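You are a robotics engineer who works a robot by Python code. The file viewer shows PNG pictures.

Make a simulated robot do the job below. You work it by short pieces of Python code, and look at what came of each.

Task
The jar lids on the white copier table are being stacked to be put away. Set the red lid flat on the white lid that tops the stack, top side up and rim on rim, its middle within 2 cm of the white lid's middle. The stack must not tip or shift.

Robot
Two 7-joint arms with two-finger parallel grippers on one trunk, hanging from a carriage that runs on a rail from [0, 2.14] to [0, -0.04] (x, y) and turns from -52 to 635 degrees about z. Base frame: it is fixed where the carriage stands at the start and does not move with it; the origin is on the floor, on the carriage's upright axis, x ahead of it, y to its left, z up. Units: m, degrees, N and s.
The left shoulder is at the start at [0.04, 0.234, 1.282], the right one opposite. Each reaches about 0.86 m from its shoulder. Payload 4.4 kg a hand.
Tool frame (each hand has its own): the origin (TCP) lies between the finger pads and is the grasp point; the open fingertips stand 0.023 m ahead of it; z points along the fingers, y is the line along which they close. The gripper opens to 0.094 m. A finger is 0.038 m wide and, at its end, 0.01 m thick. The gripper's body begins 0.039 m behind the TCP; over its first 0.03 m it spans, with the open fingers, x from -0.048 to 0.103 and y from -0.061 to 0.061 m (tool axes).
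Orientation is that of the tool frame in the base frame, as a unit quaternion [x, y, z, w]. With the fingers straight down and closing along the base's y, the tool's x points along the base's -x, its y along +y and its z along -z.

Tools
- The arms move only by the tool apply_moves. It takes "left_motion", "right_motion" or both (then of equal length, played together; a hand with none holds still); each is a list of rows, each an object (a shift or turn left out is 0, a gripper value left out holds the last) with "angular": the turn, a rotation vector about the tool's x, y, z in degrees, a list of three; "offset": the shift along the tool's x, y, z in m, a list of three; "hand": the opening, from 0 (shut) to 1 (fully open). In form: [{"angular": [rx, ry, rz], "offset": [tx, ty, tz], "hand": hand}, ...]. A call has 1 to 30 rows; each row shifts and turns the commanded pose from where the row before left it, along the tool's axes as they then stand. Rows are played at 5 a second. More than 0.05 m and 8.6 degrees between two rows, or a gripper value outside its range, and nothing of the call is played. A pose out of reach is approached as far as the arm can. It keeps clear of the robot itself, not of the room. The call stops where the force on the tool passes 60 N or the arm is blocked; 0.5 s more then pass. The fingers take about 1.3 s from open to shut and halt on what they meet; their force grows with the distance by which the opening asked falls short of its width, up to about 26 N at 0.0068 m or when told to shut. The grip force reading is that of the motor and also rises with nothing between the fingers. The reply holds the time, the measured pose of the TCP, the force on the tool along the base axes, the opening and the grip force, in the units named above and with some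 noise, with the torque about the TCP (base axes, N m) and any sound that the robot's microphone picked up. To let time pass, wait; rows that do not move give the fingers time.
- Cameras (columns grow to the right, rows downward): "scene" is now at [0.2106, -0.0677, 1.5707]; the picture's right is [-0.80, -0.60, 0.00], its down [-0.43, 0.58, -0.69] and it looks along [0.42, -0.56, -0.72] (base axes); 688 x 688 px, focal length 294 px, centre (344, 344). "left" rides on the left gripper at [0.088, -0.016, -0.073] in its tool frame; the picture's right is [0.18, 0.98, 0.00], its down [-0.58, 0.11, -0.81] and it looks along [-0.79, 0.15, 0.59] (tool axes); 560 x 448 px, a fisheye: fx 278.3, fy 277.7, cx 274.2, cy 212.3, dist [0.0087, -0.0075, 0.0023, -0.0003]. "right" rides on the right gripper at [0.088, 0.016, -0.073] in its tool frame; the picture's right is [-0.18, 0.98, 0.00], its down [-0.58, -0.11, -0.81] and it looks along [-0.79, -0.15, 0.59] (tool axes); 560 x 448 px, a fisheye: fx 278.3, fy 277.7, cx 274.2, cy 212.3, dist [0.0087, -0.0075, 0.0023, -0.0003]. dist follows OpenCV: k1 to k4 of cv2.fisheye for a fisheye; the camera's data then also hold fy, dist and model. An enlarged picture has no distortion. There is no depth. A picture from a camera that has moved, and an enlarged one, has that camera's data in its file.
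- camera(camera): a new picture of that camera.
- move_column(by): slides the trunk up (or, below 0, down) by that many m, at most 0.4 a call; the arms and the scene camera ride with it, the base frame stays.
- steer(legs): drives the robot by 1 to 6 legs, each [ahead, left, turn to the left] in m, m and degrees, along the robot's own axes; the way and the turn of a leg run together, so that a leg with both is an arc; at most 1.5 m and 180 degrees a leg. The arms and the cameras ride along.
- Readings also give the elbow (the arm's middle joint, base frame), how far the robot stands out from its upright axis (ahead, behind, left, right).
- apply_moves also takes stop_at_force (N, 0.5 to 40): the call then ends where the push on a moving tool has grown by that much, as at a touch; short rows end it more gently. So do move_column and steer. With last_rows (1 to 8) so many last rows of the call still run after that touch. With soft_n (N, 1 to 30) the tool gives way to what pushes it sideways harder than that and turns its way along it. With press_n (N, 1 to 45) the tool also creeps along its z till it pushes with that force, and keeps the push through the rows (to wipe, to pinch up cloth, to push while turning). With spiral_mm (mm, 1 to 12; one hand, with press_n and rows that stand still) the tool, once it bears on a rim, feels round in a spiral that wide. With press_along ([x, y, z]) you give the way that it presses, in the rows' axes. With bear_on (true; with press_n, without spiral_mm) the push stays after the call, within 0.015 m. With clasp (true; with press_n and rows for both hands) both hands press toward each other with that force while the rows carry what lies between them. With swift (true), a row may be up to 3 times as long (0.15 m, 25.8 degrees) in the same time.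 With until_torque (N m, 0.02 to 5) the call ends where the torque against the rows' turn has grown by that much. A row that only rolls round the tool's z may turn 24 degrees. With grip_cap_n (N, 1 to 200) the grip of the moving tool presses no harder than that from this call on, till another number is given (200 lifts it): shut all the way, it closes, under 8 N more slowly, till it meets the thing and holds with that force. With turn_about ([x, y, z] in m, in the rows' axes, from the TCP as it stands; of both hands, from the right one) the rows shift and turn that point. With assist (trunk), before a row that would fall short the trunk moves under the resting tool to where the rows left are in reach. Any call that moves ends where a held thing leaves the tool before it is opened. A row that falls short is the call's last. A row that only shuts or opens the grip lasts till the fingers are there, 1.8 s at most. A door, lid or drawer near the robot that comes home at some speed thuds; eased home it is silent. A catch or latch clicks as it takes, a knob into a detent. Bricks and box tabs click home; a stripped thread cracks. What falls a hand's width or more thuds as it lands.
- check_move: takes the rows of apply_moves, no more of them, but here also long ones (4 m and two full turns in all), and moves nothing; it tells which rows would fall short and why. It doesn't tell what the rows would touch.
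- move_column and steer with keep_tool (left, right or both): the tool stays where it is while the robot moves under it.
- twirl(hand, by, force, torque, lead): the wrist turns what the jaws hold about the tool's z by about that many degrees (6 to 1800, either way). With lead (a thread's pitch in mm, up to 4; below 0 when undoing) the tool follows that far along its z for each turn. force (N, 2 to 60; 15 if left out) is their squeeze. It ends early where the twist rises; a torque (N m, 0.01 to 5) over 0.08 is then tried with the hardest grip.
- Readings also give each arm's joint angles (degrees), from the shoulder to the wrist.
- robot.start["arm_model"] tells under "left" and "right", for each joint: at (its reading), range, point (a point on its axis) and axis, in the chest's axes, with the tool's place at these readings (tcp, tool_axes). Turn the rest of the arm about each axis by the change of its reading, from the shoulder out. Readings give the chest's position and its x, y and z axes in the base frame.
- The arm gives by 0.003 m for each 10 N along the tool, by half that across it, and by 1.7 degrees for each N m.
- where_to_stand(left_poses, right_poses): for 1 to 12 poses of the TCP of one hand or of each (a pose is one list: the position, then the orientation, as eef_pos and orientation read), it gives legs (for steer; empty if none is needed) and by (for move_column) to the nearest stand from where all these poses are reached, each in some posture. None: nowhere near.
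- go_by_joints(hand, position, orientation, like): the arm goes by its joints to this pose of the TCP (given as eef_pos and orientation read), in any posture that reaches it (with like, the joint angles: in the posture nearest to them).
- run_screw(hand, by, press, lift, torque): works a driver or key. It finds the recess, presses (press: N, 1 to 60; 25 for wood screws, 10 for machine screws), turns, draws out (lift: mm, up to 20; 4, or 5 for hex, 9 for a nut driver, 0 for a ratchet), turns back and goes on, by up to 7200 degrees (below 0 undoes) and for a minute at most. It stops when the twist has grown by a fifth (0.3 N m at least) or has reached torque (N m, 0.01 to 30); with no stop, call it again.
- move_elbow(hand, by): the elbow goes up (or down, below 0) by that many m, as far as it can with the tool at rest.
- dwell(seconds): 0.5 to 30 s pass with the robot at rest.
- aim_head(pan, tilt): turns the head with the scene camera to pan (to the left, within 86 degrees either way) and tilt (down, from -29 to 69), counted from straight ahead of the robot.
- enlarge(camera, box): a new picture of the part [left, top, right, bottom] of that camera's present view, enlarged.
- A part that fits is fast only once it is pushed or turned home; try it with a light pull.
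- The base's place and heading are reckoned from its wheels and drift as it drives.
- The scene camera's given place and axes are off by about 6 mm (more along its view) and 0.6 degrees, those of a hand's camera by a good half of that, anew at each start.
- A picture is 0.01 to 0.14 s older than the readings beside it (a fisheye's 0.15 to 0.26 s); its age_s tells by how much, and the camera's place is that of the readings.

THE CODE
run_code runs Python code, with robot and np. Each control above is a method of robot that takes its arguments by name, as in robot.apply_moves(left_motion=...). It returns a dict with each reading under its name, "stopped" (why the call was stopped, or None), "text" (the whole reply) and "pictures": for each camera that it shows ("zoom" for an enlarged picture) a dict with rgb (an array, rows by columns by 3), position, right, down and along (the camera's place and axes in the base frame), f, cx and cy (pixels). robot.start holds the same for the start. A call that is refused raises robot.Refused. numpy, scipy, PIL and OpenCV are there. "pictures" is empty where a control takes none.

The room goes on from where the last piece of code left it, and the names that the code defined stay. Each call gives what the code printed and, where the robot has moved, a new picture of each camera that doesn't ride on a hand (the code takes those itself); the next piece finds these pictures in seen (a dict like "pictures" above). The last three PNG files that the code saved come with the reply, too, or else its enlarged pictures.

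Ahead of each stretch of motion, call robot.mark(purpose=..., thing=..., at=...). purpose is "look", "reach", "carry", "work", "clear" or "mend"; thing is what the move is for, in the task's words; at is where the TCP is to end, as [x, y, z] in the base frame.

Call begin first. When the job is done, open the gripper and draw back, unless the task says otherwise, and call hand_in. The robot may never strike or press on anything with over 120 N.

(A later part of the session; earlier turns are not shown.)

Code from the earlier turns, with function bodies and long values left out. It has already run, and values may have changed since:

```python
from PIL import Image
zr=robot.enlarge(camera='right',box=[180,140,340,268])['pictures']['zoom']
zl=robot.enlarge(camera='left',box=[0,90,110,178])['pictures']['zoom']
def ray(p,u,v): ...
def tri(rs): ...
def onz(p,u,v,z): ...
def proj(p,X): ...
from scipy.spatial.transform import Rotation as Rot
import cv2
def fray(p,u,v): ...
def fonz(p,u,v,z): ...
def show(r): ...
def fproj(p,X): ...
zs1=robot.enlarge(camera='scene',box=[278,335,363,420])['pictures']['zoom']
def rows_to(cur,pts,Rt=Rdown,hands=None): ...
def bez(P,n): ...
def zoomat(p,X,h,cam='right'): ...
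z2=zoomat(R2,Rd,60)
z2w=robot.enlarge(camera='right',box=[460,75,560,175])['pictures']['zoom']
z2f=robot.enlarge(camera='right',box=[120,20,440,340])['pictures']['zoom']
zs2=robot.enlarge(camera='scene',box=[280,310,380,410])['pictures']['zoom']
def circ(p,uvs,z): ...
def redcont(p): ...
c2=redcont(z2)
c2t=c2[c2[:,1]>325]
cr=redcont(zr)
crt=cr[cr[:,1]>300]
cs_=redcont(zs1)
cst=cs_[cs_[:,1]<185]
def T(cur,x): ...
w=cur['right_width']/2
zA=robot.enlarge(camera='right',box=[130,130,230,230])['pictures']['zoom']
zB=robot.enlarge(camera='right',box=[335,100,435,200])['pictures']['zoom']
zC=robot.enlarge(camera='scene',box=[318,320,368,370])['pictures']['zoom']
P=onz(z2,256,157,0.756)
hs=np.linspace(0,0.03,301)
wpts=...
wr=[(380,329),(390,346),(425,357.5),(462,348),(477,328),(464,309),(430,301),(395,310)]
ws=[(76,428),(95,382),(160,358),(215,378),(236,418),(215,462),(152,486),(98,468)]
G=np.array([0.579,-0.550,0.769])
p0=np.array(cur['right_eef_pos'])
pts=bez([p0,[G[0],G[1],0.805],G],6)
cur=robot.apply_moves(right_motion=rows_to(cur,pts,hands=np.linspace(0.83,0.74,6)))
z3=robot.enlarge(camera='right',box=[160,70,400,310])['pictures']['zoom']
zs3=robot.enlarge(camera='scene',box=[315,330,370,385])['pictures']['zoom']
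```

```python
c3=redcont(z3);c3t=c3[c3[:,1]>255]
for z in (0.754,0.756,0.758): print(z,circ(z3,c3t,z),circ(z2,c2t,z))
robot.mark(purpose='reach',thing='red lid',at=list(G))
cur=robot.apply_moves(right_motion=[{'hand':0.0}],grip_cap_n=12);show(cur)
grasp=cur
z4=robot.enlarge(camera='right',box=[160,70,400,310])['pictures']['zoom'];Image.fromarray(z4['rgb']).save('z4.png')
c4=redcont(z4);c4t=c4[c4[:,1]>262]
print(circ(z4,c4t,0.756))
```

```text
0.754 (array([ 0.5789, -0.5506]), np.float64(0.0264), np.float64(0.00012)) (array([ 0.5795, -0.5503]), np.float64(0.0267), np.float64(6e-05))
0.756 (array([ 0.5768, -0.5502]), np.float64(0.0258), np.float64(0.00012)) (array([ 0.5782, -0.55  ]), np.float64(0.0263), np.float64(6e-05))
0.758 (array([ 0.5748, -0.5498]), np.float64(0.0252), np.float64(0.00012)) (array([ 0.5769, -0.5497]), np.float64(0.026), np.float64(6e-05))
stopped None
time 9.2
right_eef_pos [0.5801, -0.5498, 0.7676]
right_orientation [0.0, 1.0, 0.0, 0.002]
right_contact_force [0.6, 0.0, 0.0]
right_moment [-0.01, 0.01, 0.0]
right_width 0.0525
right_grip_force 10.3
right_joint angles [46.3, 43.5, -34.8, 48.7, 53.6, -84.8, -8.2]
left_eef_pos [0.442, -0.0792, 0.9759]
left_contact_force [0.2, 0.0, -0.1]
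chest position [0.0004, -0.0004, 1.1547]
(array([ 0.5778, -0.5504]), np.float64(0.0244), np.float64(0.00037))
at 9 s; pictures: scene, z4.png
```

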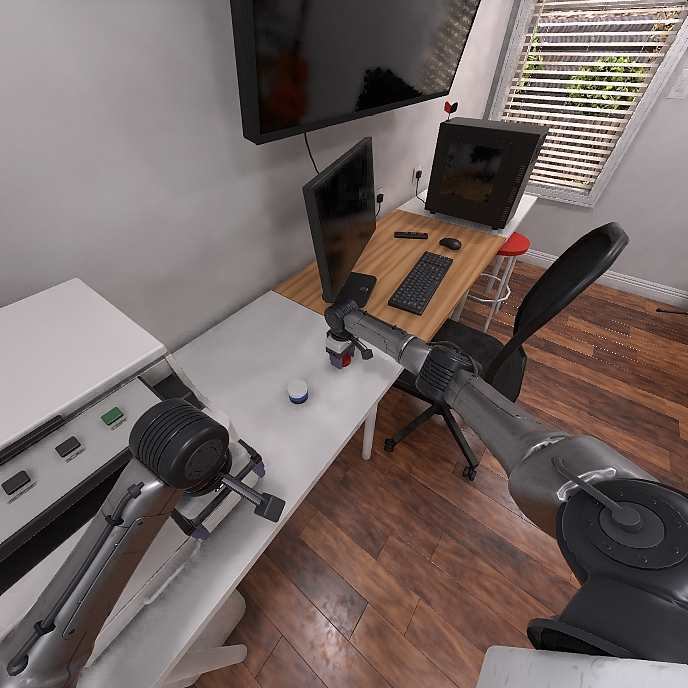

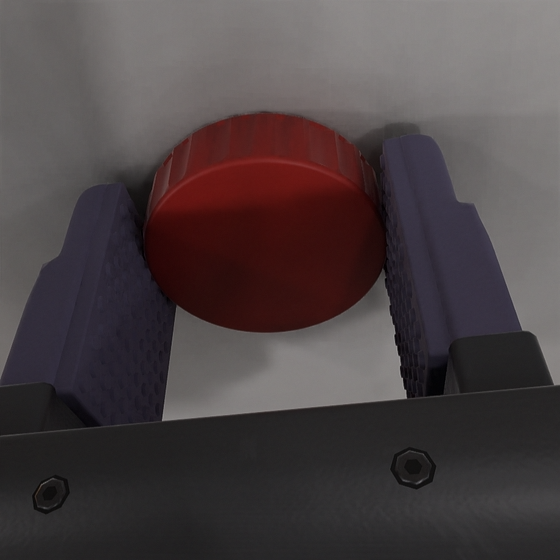

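```python
H=np.array([0.601,-0.369,0.835])
p0=np.array(cur['right_eef_pos'])
pts=bez([p0,p0+[0,0,0.10],[0.597,-0.40,0.875],H],12)
rows=rows_to(cur,pts,Rt=None)
print(np.round(pts,3));print(robot.check_move(right_motion=rows)['text'])
robot.mark(purpose='carry',thing='red lid',at=list(H))
cur=robot.apply_moves(right_motion=rows);show(cur)
z5=robot.enlarge(camera='right',box=[160,70,400,310])['pictures']['zoom'];Image.fromarray(z5['rgb']).save('z5.png')
zs5=robot.enlarge(camera='scene',box=[268,355,328,415])['pictures']['zoom'];Image.fromarray(zs5['rgb']).save('zs5.png')
zl5=robot.enlarge(camera='left',box=[20,100,110,190])['pictures']['zoom'];Image.fromarray(zl5['rgb']).save('zl5.png')
```

```text
[[ 0.58  -0.55   0.772]
 [ 0.58  -0.548  0.785]
 [ 0.581 -0.542  0.803]
 [ 0.583 -0.528  0.823]
 [ 0.585 -0.507  0.84 ]
 [ 0.588 -0.48   0.851]
 [ 0.591 -0.452  0.857]
 [ 0.594 -0.424  0.857]
 [ 0.597 -0.4    0.853]
 [ 0.599 -0.382  0.846]
 [ 0.601 -0.372  0.838]
 [ 0.601 -0.369  0.835]]
every row is in reach
stopped None
time 11.9
right_eef_pos [0.5996, -0.3692, 0.8355]
right_orientation [0.0, 1.0, 0.0, 0.002]
right_contact_force [-0.6, 0.1, 0.2]
right_moment [0.0, -0.01, 0.0]
right_width 0.0526
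right_grip_force 10.3
right_joint angles [46.5, 36.6, -36.2, 74.2, 50.4, -100.2, 17.4]
left_eef_pos [0.4419, -0.0792, 0.9759]
left_contact_force [0.4, 0.1, -0.1]
chest position [0.0004, -0.0004, 1.1547]
at 12 s; pictures: scene, z5.png, zs5.png, zl5.png
```

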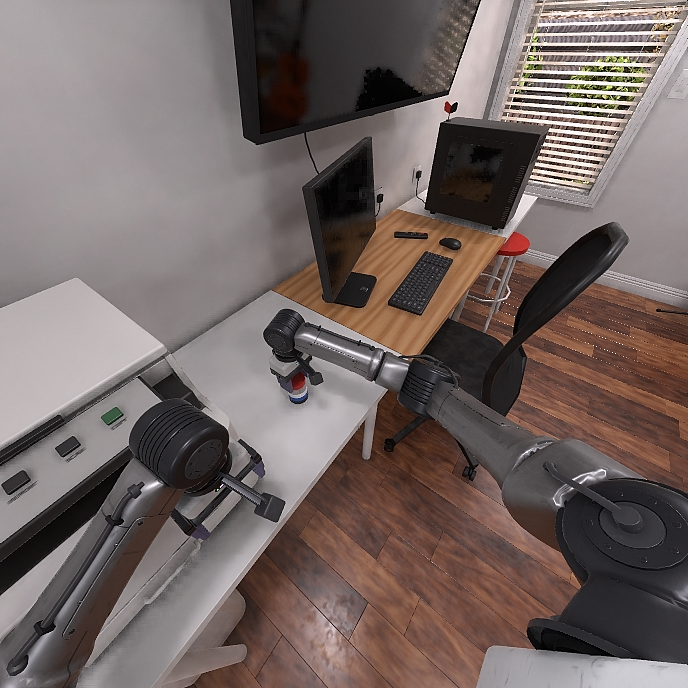

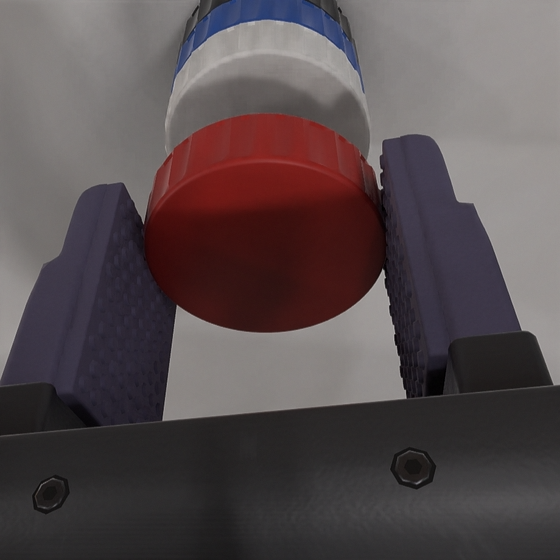

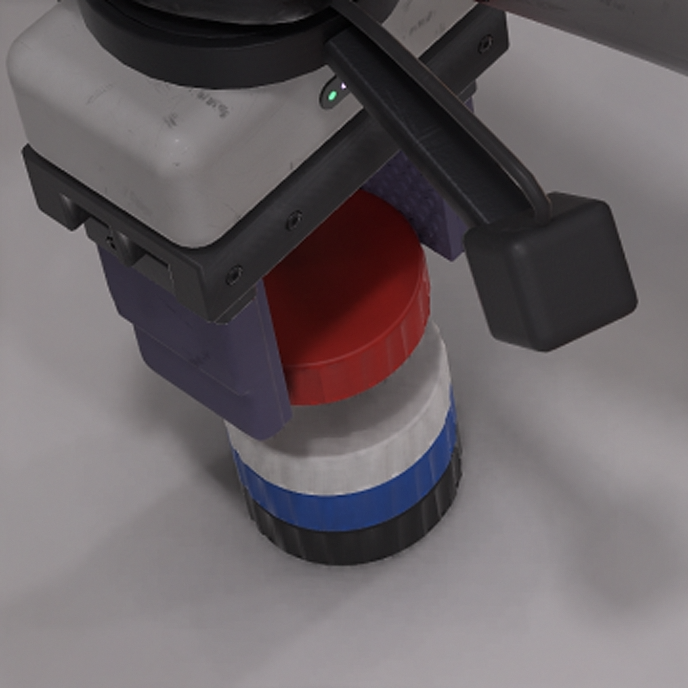

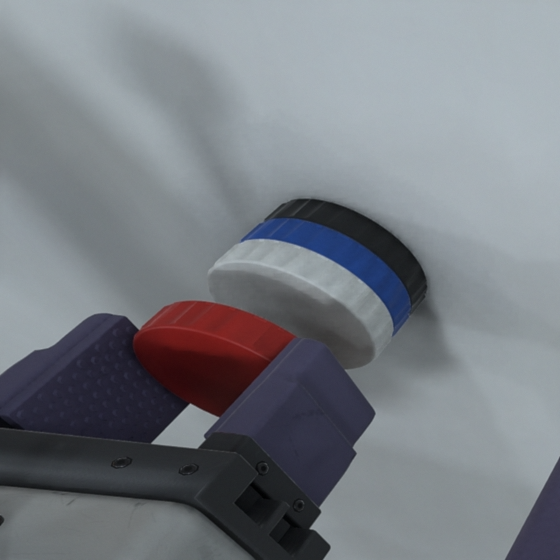

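```python
z6=robot.enlarge(camera='right',box=[185,50,365,230])['pictures']['zoom']
dz=cur['right_eef_pos'][2]-grasp['right_eef_pos'][2]
rt=[(145,240),(165,190),(210,167),(262,158),(320,168),(365,195),(386,240),(360,297),(320,322),(268,332),(210,322),(170,297)]
print('red',circ(z5,rt,0.7535+dz))
wt=[(166,135),(180,97),(215,65),(265,52),(315,63),(352,92),(371,135)]
for z in (0.782,0.7835,0.785): print(z,circ(z5,wt,z))
def drawc(im,p,c,r,col):
    for t in np.linspace(0,2*np.pi,60):
        uv=proj(p,np.array(c)+r*np.array([np.cos(t),np.sin(t),0]));cv2.circle(im,(int(round(uv[0])),int(round(uv[1]))),1,col,-1)
rc=circ(z5,rt,0.7535+dz)[0]
for n,p in (('o6',z6),('os',zs5),('ol',zl5)):
    im=p['rgb'].copy()
    drawc(im,p,[*rc,0.7535+dz],0.0265,(0,255,0));drawc(im,p,[*rc,0.7835],0.0265,(255,255,0))
    Image.fromarray(im).save(n+'.png')
```

```text
red (array([ 0.6   , -0.3703]), np.float64(0.0269), np.float64(0.00028))
0.782 (array([ 0.6007, -0.3696]), np.float64(0.0272), np.float64(0.00015))
0.7835 (array([ 0.5996, -0.3694]), np.float64(0.0269), np.float64(0.00015))
0.785 (array([ 0.5986, -0.3692]), np.float64(0.0266), np.float64(0.00015))
at 12 s; pictures: o6.png, os.png, ol.png
```

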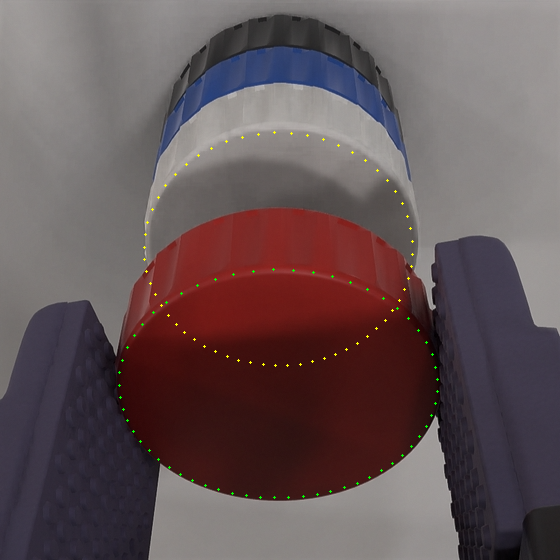

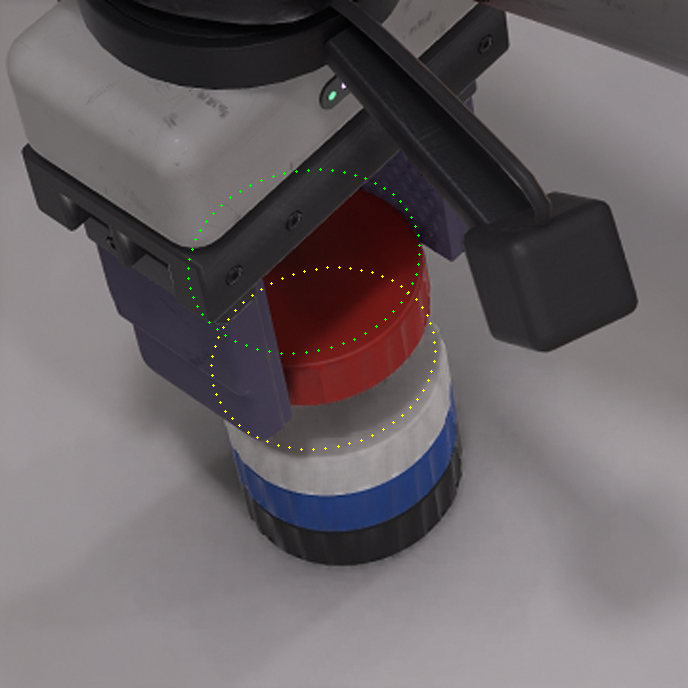

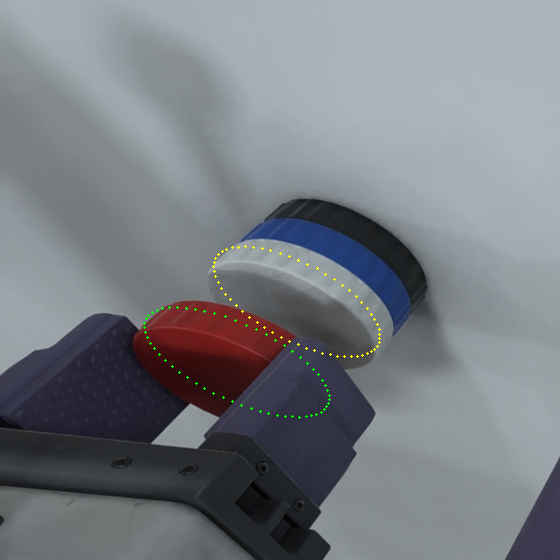

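```python
p0=np.array(cur['right_eef_pos'])
ds=np.cumsum([0.004,0.005,0.005,0.003,0.002,0.0015,0.001,0.001,0.0008,0.0008,0.0008,0.0008])
pts=[p0+np.array([-0.0005,0.0008,0])*min(1,(i+1)/3)-[0,0,d] for i,d in enumerate(ds)]
robot.mark(purpose='carry',thing='red lid',at=[0.599,-0.3685,0.8126])
cur=robot.apply_moves(right_motion=rows_to(cur,pts,Rt=None),stop_at_force=2.5);show(cur)
z7=robot.enlarge(camera='right',box=[185,70,365,250])['pictures']['zoom'];Image.fromarray(z7['rgb']).save('z7.png')
zs7=robot.enlarge(camera='scene',box=[268,355,328,415])['pictures']['zoom'];Image.fromarray(zs7['rgb']).save('zs7.png')
zl7=robot.enlarge(camera='left',box=[20,100,110,190])['pictures']['zoom'];Image.fromarray(zl7['rgb']).save('zl7.png')
```

```text
stopped stopped in row 12 (right hand): the force on the tool changed by as much as was asked; the commanded pose now lies on the row's line, as far along as the tool got
time 14.8
right_eef_pos [0.5997, -0.3685, 0.8116]
right_orientation [0.0, 1.0, 0.0, 0.002]
right_contact_force [-0.1, 0.1, 0.3]
right_moment [-0.01, -0.03, 0.01]
right_width 0.0526
right_grip_force 9.9
right_joint angles [45.9, 36.6, -38.1, 72.8, 50.8, -97.4, 17.4]
left_eef_pos [0.442, -0.0792, 0.9758]
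left_contact_force [-0.4, -0.3, 0.2]
chest position [0.0001, -0.0001, 1.1524]
at 15 s; pictures: scene, z7.png, zs7.png, zl7.png
```

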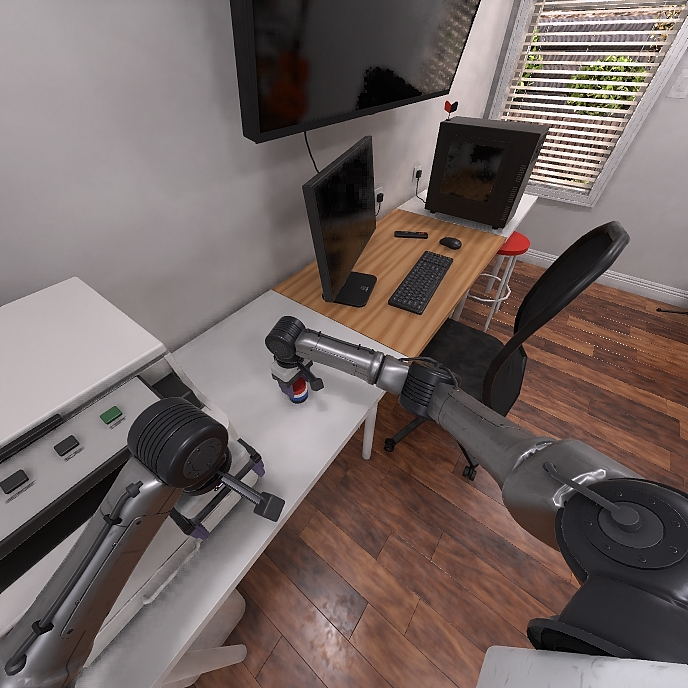

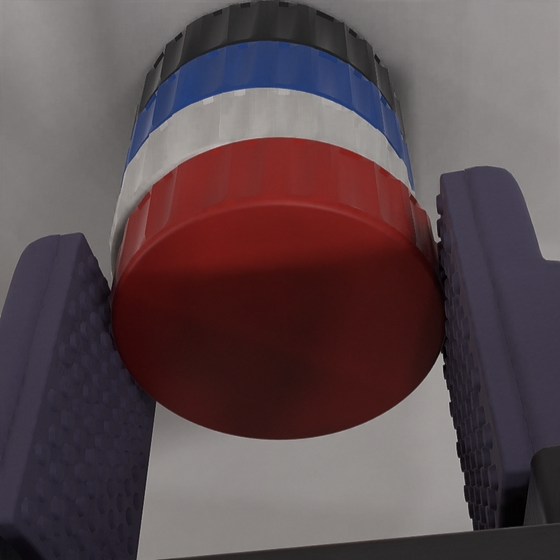

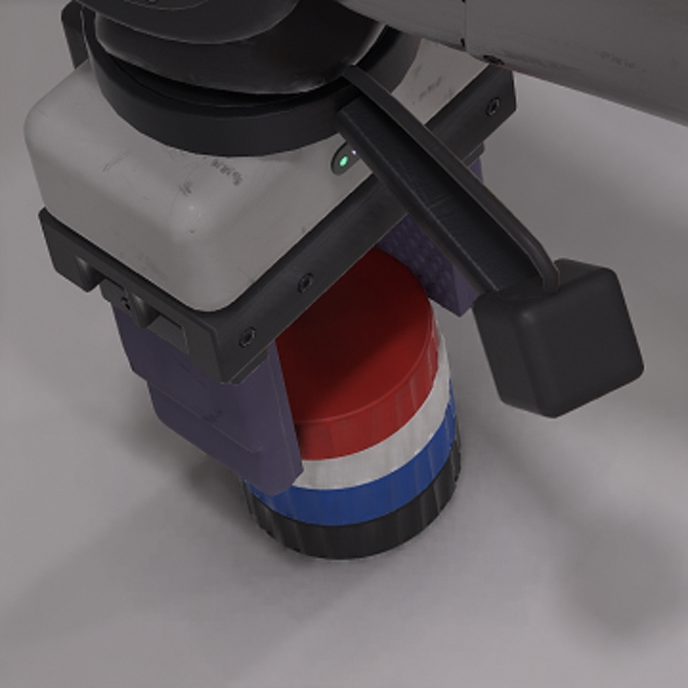

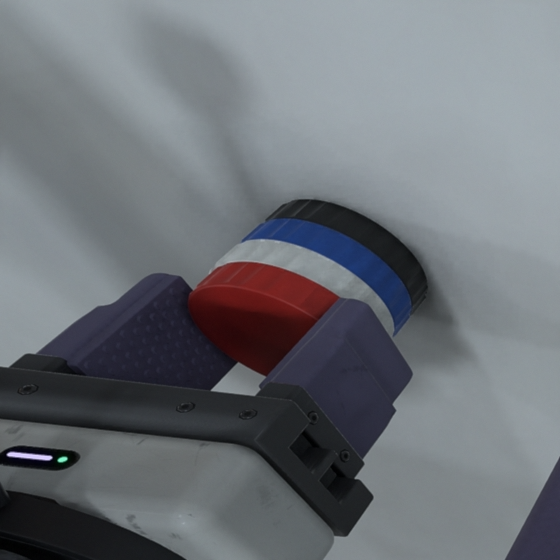

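```python
p0=np.array(cur['right_eef_pos']);E=np.array([0.51,-0.41,0.93])
robot.mark(purpose='clear',thing='red lid',at=list(E))
pts=bez([p0,p0+[0,0,0.09],E],9)
rows=[{'hand':0.8}]+rows_to(cur,pts,Rt=None,hands=np.linspace(0.82,1,9))
cur=robot.apply_moves(right_motion=rows);show(cur);print(cur['text'][-300:])
R8=robot.camera(camera='right')['pictures']['right']
z8=zoomat(R8,[0.6,-0.369,0.775],55);Image.fromarray(z8['rgb']).save('z8.png')
zs8=robot.enlarge(camera='scene',box=[268,355,328,415])['pictures']['zoom'];Image.fromarray(zs8['rgb']).save('zs8.png')
zl8=robot.enlarge(camera='left',box=[0,90,110,178])['pictures']['zoom']
Image.fromarray(np.hstack([zl['rgb'][220:460,250:500],zl8['rgb'][220:460,250:500]])).resize((1000,480)).save('zl8.png')
```

```text
stopped None
time 17.8
right_eef_pos [0.5097, -0.4109, 0.9323]
right_orientation [0.0, 1.0, -0.003, 0.0]
right_contact_force [0.9, -0.3, -1.1]
right_moment [-0.01, 0.01, 0.0]
right_width 0.0941
right_grip_force 0.1
right_joint angles [49.3, 58.6, -43.0, 99.1, 71.3, -103.2, 29.8]
left_eef_pos [0.442, -0.0792, 0.9759]
left_contact_force [-0.4, 0.1, -0.2]
chest position [0.0001, -0.0001, 1.1528]
 the tool's z of: [140.0, -200.0]
trunk travel left (down, up): [-0.369, 0.401]
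robot x, y, heading: [-0.0018, 0.0043, 0.1]
stands out: [0.561, 0.094, 0.303, 0.624]
chest position: [0.0001, -0.0001, 1.1528]
chest axes: [[1.0, 0.0, 0.0], [0.0, 1.0, 0.0], [0.0, 0.0, 1.0]]
head pan, tilt: [-53.2, 46.1]
at 18 s; pictures: scene, z8.png, zs8.png, zl8.png
```

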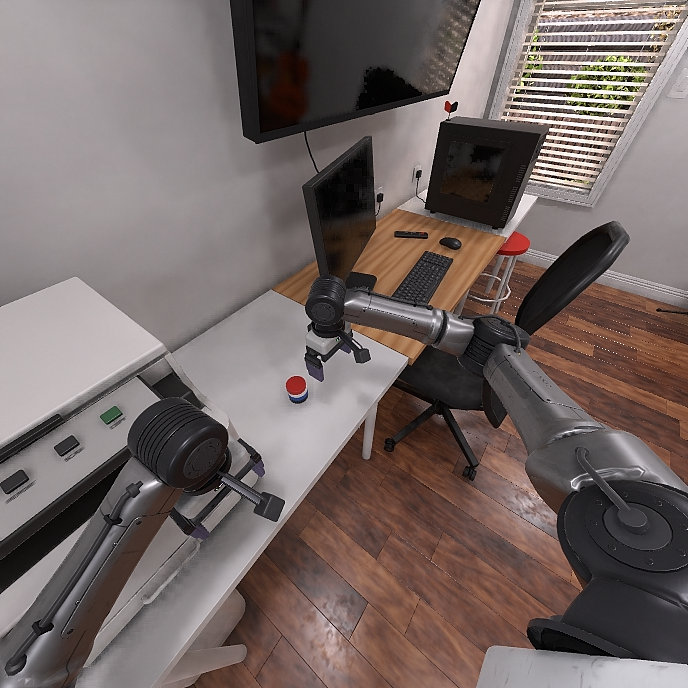

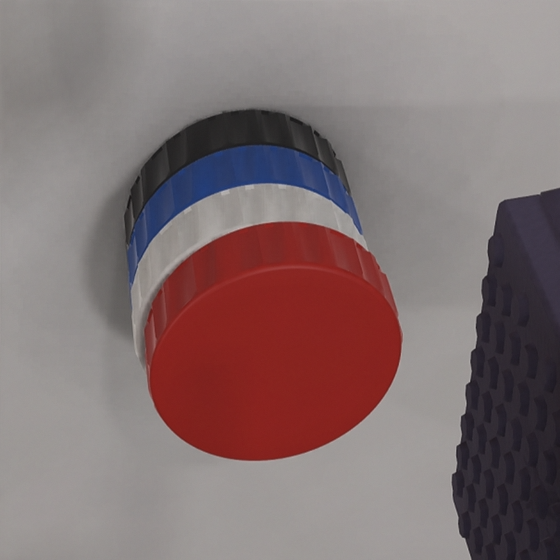

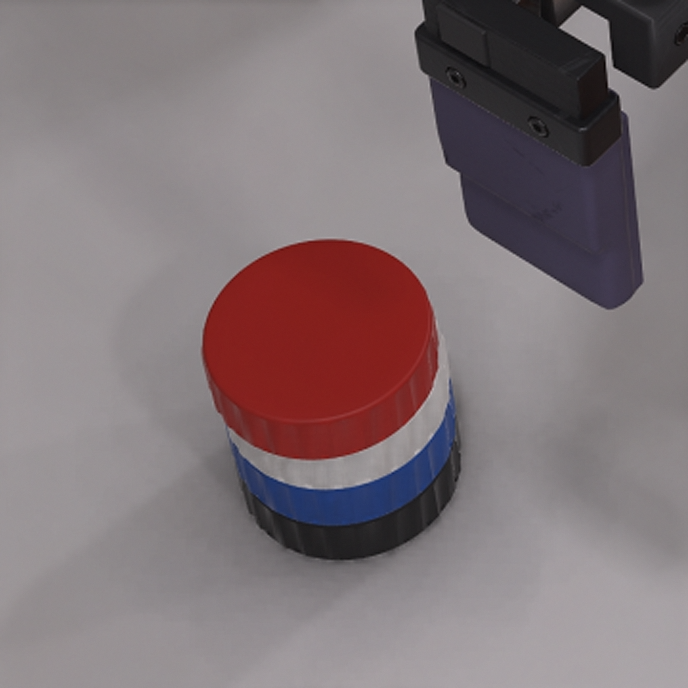

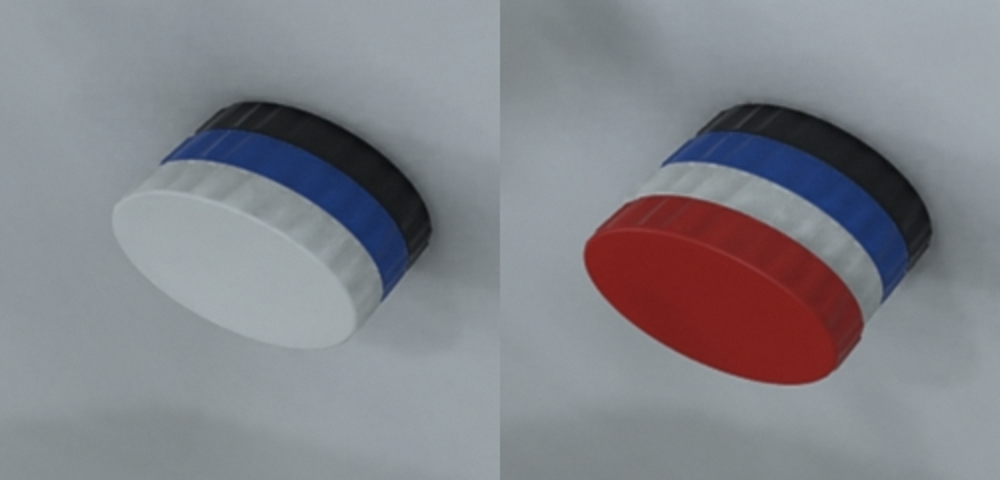

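Request:
hand_in()

```text
Handed in.
```

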